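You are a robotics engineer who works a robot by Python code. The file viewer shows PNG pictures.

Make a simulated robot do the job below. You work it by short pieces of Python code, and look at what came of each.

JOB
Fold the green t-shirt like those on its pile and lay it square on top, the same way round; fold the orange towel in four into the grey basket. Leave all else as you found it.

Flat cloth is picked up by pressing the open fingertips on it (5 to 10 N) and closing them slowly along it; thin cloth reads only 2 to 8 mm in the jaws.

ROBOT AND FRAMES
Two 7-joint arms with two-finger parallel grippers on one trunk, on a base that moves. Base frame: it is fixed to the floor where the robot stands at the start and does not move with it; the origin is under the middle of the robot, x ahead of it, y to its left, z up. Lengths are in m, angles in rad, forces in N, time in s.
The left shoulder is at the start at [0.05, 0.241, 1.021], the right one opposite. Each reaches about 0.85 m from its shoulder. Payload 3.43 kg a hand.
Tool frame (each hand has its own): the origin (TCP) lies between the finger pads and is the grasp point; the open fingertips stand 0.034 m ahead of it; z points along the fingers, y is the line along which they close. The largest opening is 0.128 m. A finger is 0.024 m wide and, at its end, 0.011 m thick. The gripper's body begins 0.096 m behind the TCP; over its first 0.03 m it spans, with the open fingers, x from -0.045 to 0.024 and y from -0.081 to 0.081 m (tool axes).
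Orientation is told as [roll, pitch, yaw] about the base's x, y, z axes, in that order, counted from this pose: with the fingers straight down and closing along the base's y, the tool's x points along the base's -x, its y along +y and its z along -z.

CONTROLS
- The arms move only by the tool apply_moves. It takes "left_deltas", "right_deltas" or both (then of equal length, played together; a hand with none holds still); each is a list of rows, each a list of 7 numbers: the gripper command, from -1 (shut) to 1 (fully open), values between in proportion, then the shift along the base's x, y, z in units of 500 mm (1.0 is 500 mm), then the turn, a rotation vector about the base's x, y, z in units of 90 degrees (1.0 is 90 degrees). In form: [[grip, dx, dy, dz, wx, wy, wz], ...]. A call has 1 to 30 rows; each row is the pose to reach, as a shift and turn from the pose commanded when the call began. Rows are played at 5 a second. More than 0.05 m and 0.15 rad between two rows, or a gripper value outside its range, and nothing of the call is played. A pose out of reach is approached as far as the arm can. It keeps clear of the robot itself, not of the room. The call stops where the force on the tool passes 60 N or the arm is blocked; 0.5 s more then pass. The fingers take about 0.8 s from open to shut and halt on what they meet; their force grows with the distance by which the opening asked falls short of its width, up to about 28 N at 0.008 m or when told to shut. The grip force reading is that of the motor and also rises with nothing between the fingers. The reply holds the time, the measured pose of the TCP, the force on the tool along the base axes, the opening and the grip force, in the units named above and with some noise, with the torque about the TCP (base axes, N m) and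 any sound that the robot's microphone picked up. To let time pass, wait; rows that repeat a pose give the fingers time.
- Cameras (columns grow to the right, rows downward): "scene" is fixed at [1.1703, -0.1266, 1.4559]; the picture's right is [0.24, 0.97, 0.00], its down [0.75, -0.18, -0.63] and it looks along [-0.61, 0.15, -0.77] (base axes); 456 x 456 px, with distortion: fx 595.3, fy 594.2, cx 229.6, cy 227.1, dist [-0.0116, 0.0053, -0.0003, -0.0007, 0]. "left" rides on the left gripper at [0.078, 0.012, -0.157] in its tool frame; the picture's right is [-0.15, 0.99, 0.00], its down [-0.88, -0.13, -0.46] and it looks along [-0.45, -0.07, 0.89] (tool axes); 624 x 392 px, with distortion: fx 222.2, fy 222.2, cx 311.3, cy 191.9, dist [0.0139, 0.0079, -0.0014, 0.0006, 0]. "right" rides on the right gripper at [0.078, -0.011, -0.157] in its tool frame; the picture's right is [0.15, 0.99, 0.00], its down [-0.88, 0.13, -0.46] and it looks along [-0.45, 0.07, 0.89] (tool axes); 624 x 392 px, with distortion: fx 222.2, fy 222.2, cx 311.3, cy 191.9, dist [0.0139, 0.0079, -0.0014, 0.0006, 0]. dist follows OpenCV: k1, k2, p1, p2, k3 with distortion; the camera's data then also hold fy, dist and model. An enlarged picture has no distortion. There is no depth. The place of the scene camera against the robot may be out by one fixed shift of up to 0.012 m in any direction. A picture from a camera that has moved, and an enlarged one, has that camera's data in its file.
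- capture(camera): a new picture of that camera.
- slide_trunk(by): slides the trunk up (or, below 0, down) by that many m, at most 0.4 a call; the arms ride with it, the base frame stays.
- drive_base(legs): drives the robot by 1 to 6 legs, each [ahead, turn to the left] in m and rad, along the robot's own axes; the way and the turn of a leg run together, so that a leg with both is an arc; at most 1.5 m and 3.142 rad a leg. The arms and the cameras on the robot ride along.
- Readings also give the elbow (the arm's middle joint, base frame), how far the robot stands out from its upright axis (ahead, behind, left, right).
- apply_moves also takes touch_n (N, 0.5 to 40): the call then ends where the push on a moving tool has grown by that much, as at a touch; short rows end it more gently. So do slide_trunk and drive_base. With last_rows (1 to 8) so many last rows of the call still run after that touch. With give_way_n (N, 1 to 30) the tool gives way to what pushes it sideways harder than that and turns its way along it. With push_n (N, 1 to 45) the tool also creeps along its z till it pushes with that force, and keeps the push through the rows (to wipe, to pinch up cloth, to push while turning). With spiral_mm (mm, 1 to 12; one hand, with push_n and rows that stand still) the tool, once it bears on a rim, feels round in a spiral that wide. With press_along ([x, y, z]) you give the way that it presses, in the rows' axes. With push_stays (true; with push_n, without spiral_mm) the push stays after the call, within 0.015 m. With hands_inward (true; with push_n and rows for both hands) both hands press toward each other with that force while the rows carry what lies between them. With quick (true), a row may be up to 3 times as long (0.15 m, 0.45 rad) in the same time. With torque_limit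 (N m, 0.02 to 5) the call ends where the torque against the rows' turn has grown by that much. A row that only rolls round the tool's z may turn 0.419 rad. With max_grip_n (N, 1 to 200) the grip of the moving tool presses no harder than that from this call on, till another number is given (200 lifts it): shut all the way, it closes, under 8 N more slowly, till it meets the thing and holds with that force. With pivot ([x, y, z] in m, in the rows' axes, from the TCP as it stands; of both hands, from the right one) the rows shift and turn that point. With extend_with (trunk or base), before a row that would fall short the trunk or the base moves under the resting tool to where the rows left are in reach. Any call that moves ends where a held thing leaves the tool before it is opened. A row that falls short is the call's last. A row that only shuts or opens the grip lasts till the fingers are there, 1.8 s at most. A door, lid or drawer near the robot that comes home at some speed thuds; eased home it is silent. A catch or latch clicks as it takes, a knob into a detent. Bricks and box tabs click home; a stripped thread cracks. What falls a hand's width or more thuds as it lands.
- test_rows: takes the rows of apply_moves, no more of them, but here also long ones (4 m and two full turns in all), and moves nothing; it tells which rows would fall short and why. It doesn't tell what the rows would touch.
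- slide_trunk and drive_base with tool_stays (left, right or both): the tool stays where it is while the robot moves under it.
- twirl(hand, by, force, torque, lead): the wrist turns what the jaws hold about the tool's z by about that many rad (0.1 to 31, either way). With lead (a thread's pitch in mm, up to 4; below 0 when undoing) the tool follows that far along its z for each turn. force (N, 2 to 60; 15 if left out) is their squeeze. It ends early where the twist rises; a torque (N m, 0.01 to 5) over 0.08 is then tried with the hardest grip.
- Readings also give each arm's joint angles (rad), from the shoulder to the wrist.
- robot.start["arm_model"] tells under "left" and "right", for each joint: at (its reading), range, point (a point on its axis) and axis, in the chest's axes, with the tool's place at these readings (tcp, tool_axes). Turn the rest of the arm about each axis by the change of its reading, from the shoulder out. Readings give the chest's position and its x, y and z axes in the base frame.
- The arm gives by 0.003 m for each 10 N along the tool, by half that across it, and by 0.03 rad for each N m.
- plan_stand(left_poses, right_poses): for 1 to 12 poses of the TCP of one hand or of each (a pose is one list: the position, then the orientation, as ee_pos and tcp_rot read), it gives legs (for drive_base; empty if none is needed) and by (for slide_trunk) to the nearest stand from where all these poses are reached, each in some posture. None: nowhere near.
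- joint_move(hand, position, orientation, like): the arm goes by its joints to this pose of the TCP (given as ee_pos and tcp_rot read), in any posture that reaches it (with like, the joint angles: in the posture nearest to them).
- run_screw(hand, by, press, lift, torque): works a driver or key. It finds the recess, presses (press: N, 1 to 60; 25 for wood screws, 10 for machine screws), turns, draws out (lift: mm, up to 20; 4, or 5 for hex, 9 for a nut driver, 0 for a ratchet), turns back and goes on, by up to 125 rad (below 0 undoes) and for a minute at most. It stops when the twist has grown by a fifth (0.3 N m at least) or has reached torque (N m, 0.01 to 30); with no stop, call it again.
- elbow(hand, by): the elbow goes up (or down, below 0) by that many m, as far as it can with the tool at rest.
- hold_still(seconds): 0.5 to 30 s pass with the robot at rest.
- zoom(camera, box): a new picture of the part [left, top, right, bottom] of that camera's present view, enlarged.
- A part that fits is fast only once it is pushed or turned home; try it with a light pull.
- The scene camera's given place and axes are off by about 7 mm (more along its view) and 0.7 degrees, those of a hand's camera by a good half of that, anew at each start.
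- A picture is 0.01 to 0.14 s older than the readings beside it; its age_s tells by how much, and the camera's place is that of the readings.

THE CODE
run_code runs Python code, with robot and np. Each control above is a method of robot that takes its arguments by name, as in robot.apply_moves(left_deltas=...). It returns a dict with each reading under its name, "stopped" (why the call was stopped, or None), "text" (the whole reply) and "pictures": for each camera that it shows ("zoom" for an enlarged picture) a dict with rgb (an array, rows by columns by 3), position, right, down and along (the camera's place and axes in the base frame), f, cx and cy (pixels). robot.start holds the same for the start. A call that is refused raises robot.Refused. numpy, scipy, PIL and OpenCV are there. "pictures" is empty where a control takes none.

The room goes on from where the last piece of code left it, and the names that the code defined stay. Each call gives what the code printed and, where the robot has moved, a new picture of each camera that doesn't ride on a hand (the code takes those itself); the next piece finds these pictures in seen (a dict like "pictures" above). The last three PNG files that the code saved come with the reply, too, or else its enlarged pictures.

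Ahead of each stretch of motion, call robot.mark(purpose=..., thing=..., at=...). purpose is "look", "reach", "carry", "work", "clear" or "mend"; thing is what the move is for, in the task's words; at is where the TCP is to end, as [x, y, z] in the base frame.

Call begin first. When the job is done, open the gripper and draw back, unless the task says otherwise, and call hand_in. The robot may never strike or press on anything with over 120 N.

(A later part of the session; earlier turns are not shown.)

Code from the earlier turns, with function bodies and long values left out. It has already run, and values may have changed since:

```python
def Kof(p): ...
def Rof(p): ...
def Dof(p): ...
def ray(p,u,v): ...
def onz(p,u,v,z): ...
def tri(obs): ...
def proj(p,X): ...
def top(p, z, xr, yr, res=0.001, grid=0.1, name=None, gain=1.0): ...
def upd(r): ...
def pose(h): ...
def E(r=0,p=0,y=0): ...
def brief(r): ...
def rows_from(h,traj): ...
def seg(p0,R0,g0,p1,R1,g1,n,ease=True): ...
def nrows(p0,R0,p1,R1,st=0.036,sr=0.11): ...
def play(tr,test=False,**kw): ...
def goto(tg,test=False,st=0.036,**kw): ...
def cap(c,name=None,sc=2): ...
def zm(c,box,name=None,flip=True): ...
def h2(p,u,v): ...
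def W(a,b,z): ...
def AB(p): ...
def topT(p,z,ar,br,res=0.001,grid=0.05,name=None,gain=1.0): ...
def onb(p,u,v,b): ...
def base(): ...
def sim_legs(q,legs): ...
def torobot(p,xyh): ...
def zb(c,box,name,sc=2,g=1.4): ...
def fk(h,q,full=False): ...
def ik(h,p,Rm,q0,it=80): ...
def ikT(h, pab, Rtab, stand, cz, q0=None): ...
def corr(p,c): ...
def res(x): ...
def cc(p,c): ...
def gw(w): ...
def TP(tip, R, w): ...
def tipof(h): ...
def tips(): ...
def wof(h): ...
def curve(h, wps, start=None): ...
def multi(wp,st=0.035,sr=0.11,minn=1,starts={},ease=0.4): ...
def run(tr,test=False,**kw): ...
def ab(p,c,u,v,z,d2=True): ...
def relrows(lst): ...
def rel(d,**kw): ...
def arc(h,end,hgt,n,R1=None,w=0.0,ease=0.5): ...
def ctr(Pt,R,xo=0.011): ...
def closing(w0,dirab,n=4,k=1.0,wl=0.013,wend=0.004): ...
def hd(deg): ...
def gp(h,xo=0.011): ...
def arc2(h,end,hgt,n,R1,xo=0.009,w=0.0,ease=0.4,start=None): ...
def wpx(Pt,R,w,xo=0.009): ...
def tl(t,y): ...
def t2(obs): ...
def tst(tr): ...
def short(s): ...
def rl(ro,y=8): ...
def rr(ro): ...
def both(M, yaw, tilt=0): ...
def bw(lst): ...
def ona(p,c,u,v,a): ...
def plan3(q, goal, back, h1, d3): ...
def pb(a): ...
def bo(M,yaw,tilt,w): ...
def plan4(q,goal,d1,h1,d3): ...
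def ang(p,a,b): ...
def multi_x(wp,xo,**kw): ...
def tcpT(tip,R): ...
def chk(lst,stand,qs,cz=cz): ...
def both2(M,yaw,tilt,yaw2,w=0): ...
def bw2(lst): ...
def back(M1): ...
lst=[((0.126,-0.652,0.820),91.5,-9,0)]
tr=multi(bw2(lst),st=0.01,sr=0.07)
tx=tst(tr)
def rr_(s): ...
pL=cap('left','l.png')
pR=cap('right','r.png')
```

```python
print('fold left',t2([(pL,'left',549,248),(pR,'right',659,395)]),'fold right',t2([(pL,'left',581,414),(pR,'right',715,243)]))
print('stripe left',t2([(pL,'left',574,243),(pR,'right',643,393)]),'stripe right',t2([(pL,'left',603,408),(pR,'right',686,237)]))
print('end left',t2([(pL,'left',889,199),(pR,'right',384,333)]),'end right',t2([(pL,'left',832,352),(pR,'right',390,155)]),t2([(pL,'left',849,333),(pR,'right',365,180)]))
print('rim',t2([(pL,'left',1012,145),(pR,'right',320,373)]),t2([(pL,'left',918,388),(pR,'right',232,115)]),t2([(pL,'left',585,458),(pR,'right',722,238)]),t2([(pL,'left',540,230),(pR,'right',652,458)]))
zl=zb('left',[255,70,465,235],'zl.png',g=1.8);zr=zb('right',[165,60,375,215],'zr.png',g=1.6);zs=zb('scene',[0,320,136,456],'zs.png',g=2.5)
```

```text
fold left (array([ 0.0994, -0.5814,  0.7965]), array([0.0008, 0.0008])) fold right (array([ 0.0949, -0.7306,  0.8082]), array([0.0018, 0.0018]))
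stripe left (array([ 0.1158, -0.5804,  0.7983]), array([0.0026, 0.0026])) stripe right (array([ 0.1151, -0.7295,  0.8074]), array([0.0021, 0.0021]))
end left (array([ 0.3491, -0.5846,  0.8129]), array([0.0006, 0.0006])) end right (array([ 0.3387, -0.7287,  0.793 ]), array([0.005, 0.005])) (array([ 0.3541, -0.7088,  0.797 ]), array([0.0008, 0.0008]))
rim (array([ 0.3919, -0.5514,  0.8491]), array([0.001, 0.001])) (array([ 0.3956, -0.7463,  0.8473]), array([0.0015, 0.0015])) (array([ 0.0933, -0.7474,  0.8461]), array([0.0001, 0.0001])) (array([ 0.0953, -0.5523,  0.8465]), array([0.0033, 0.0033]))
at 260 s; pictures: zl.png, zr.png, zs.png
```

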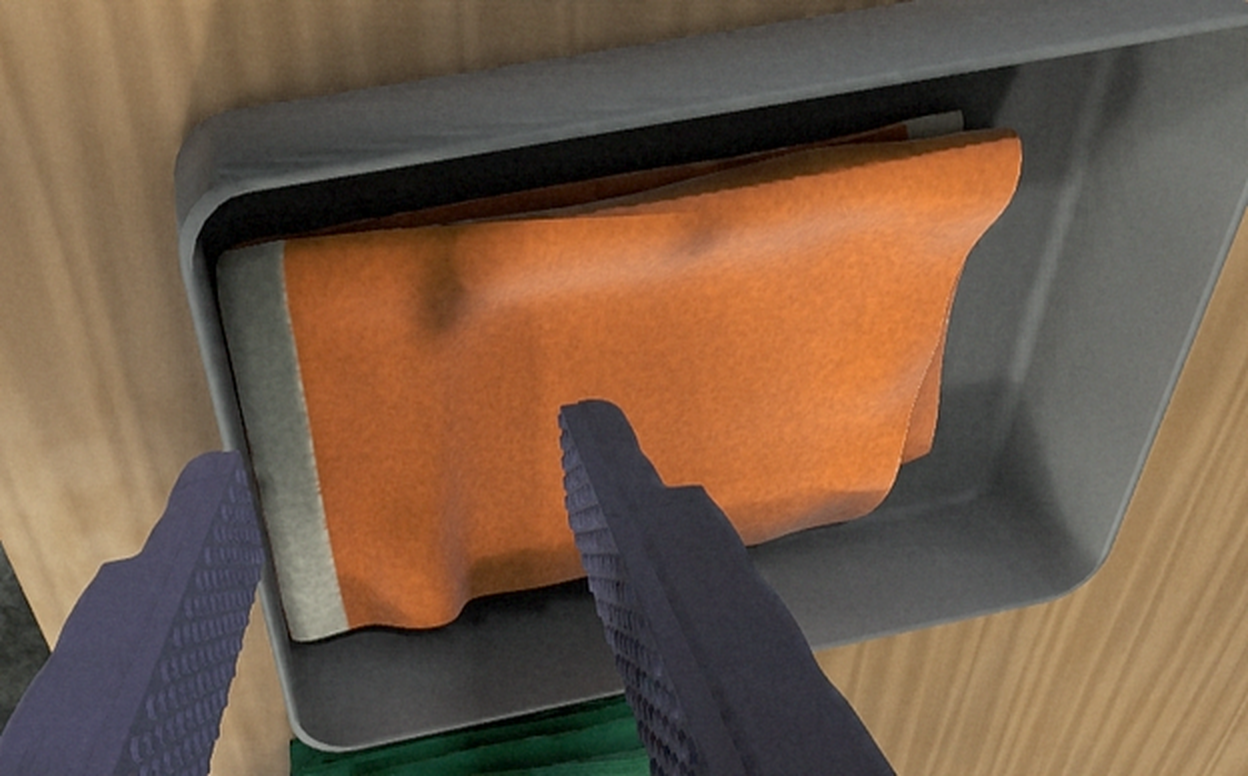

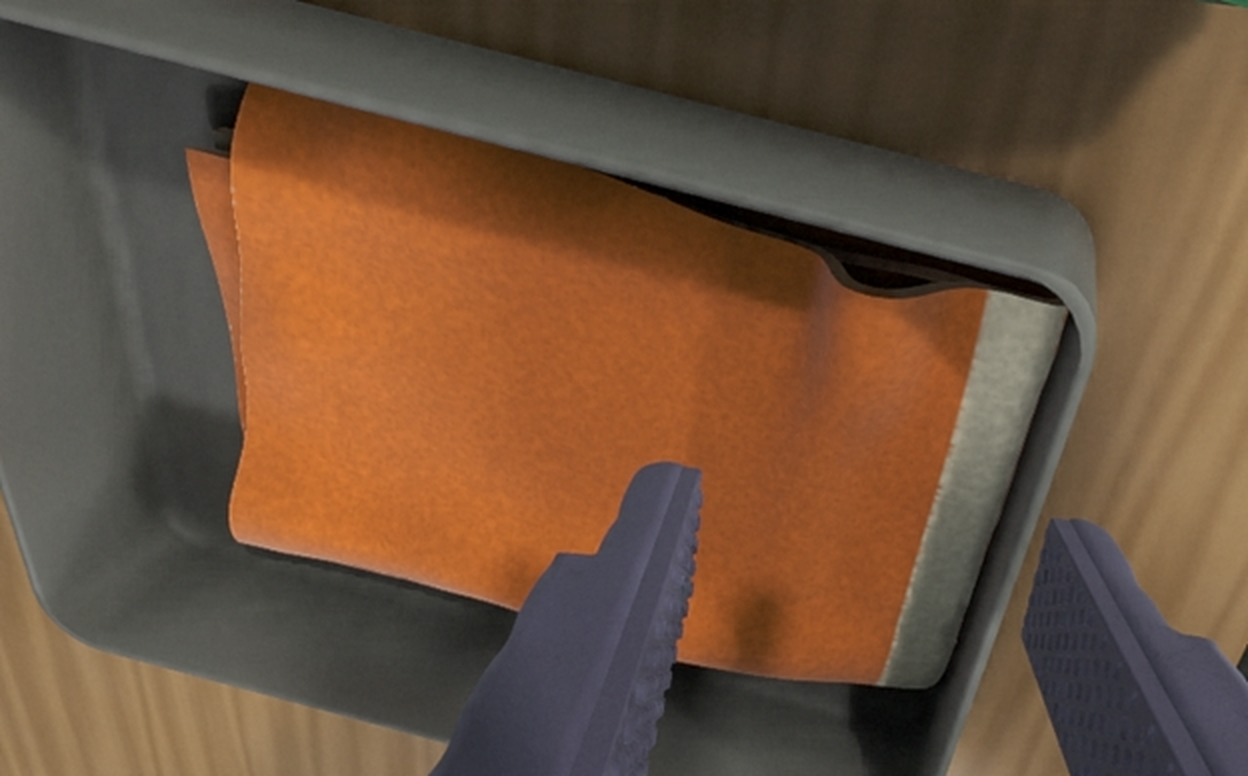

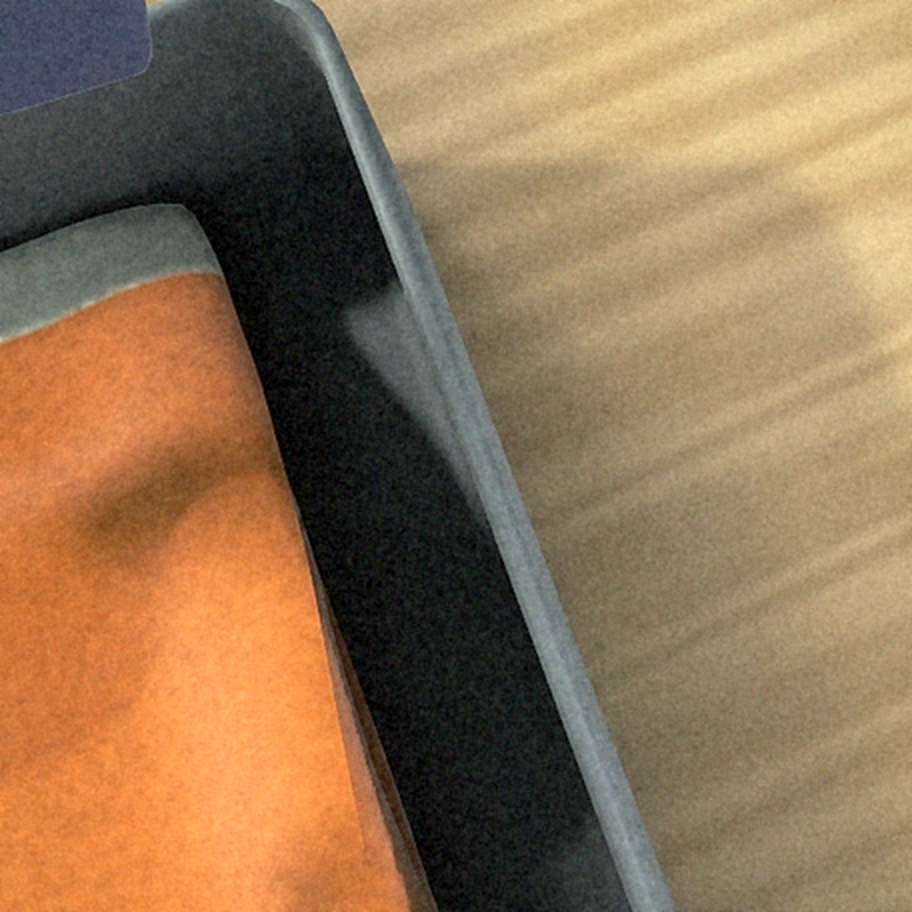

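```python
wp={'left':[((0.11,-0.44,1.04),E(0,-15,0)*E(0,0,-90),0.11)],'right':[((0.07,-0.86,1.05),E(0,-15,0)*E(0,0,90),0.11)]}
tr=multi(wp,st=0.035);tx=tst(tr);print(len(tr['left']),tx)
assert 'every row' in tx
robot.mark(purpose='clear',thing='orange towel',at=[float(x) for x in tr['right'][-1][0]])
r=run(tr)
pL=cap('left','l.png');pR=cap('right','r.png');zr=zb('right',[150,30,400,220],'zr.png',g=1.3)
```

```text
6 every row is in reach
t 261.8 stopped None
  left [ 0.7383 -0.1454  1.0724] [ 14.7   0.1 -75.8] F [-0.4, -0.2, 0.4] w 0.1099 ff 0.1
  right [ 0.8051 -0.5622  1.0822] [-1.490e+01  1.000e-01  1.046e+02] F [0.0, 0.7, -0.6] w 0.1099 ff 0.0
   ["left joints allow a turn about the tool's z of: [3.491, -3.142]", "right joints allow a turn about the tool's z of: [4.538, -1.396]", 'robot x, y, heading: [0.3802, -0.0964, -0.227]']
  tip left [ 0.1101 -0.4398  1.0395] [ 14.7   0.1 -90.3]
  tip right [ 0.0705 -0.8601  1.0493] [-14.9   0.1  90.1]
at 262 s; pictures: scene, l.png, r.png, zr.png
```

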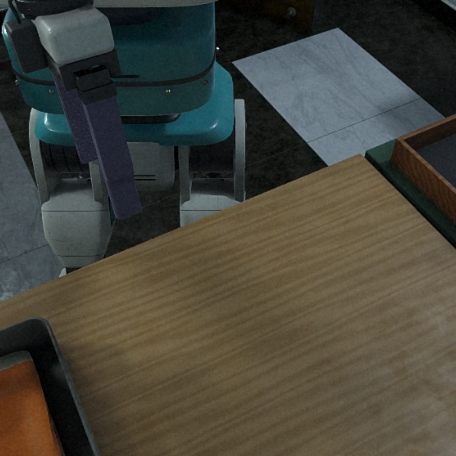

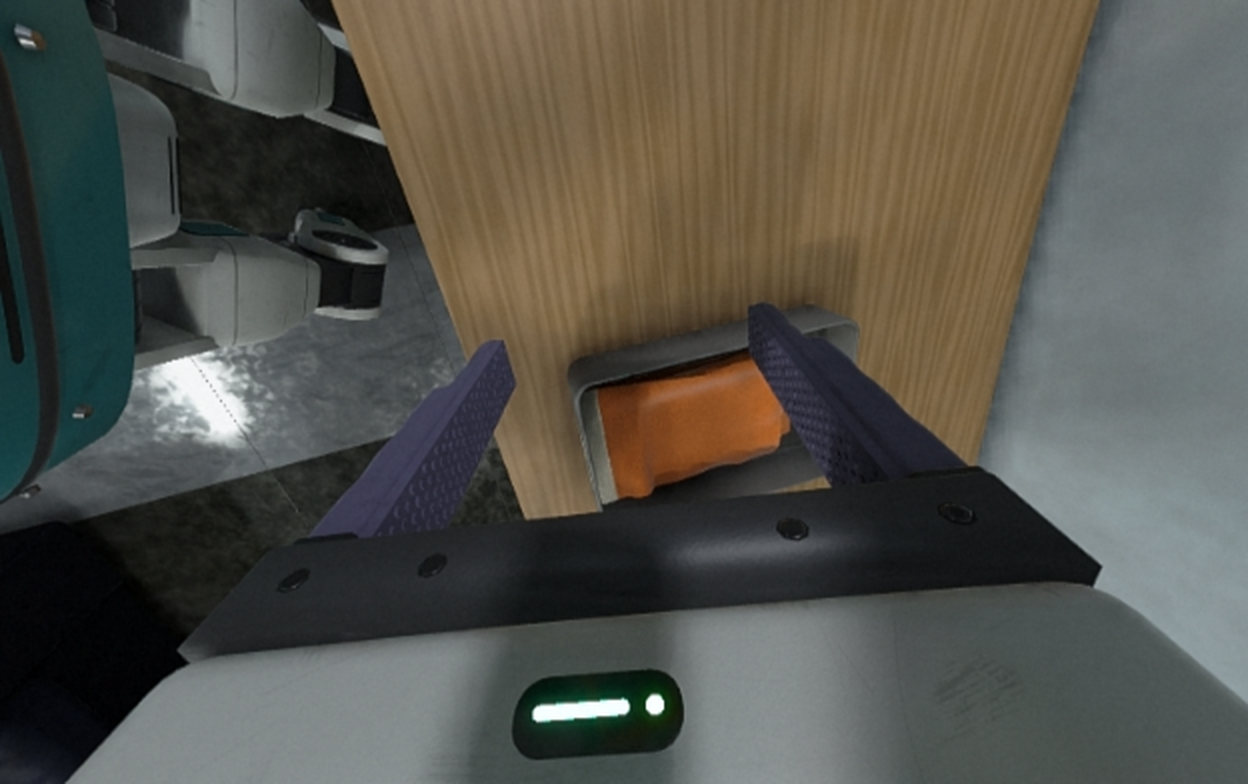

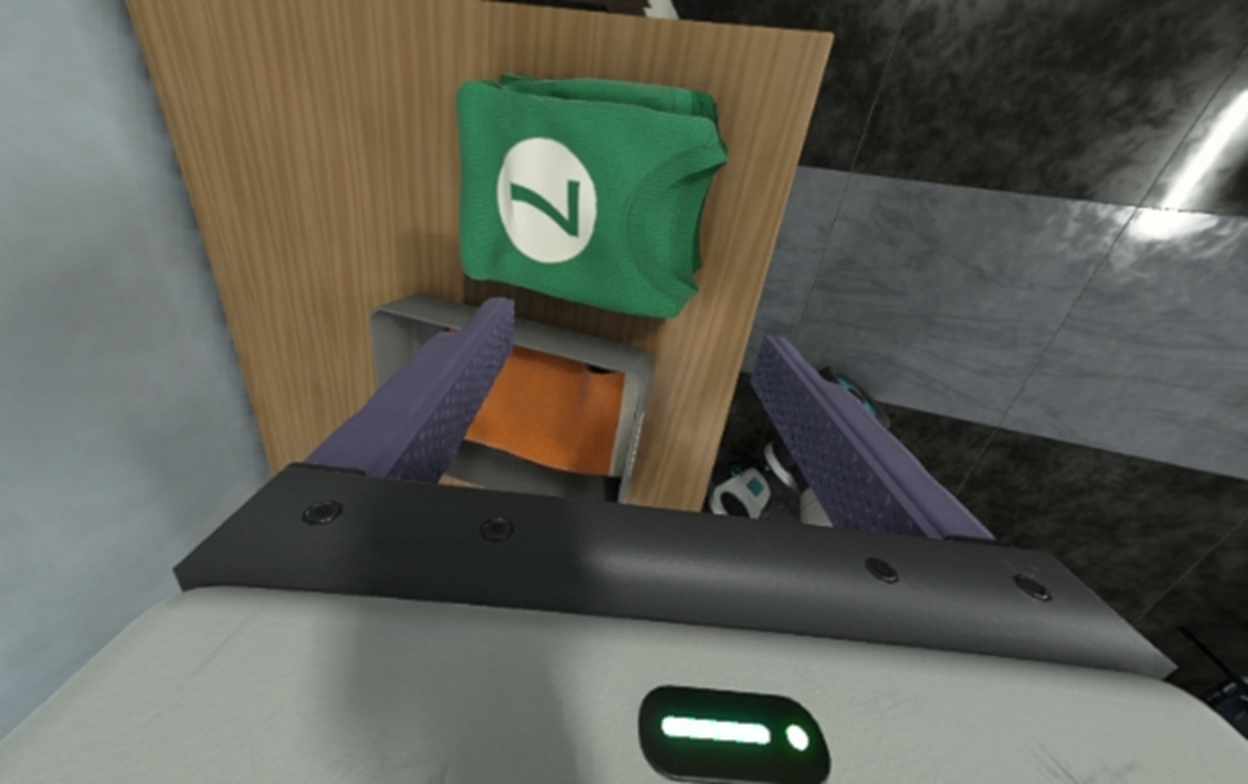

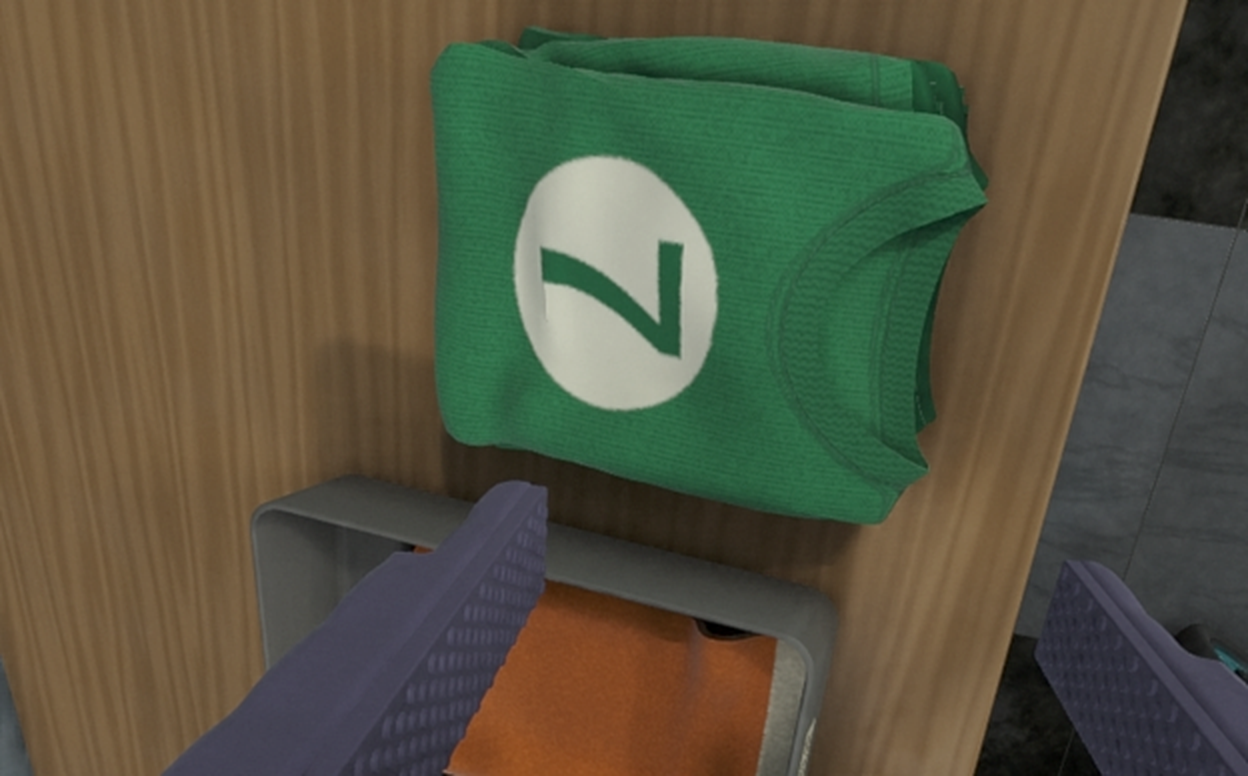

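Request:
hand_in()

```text
Handed in.
```

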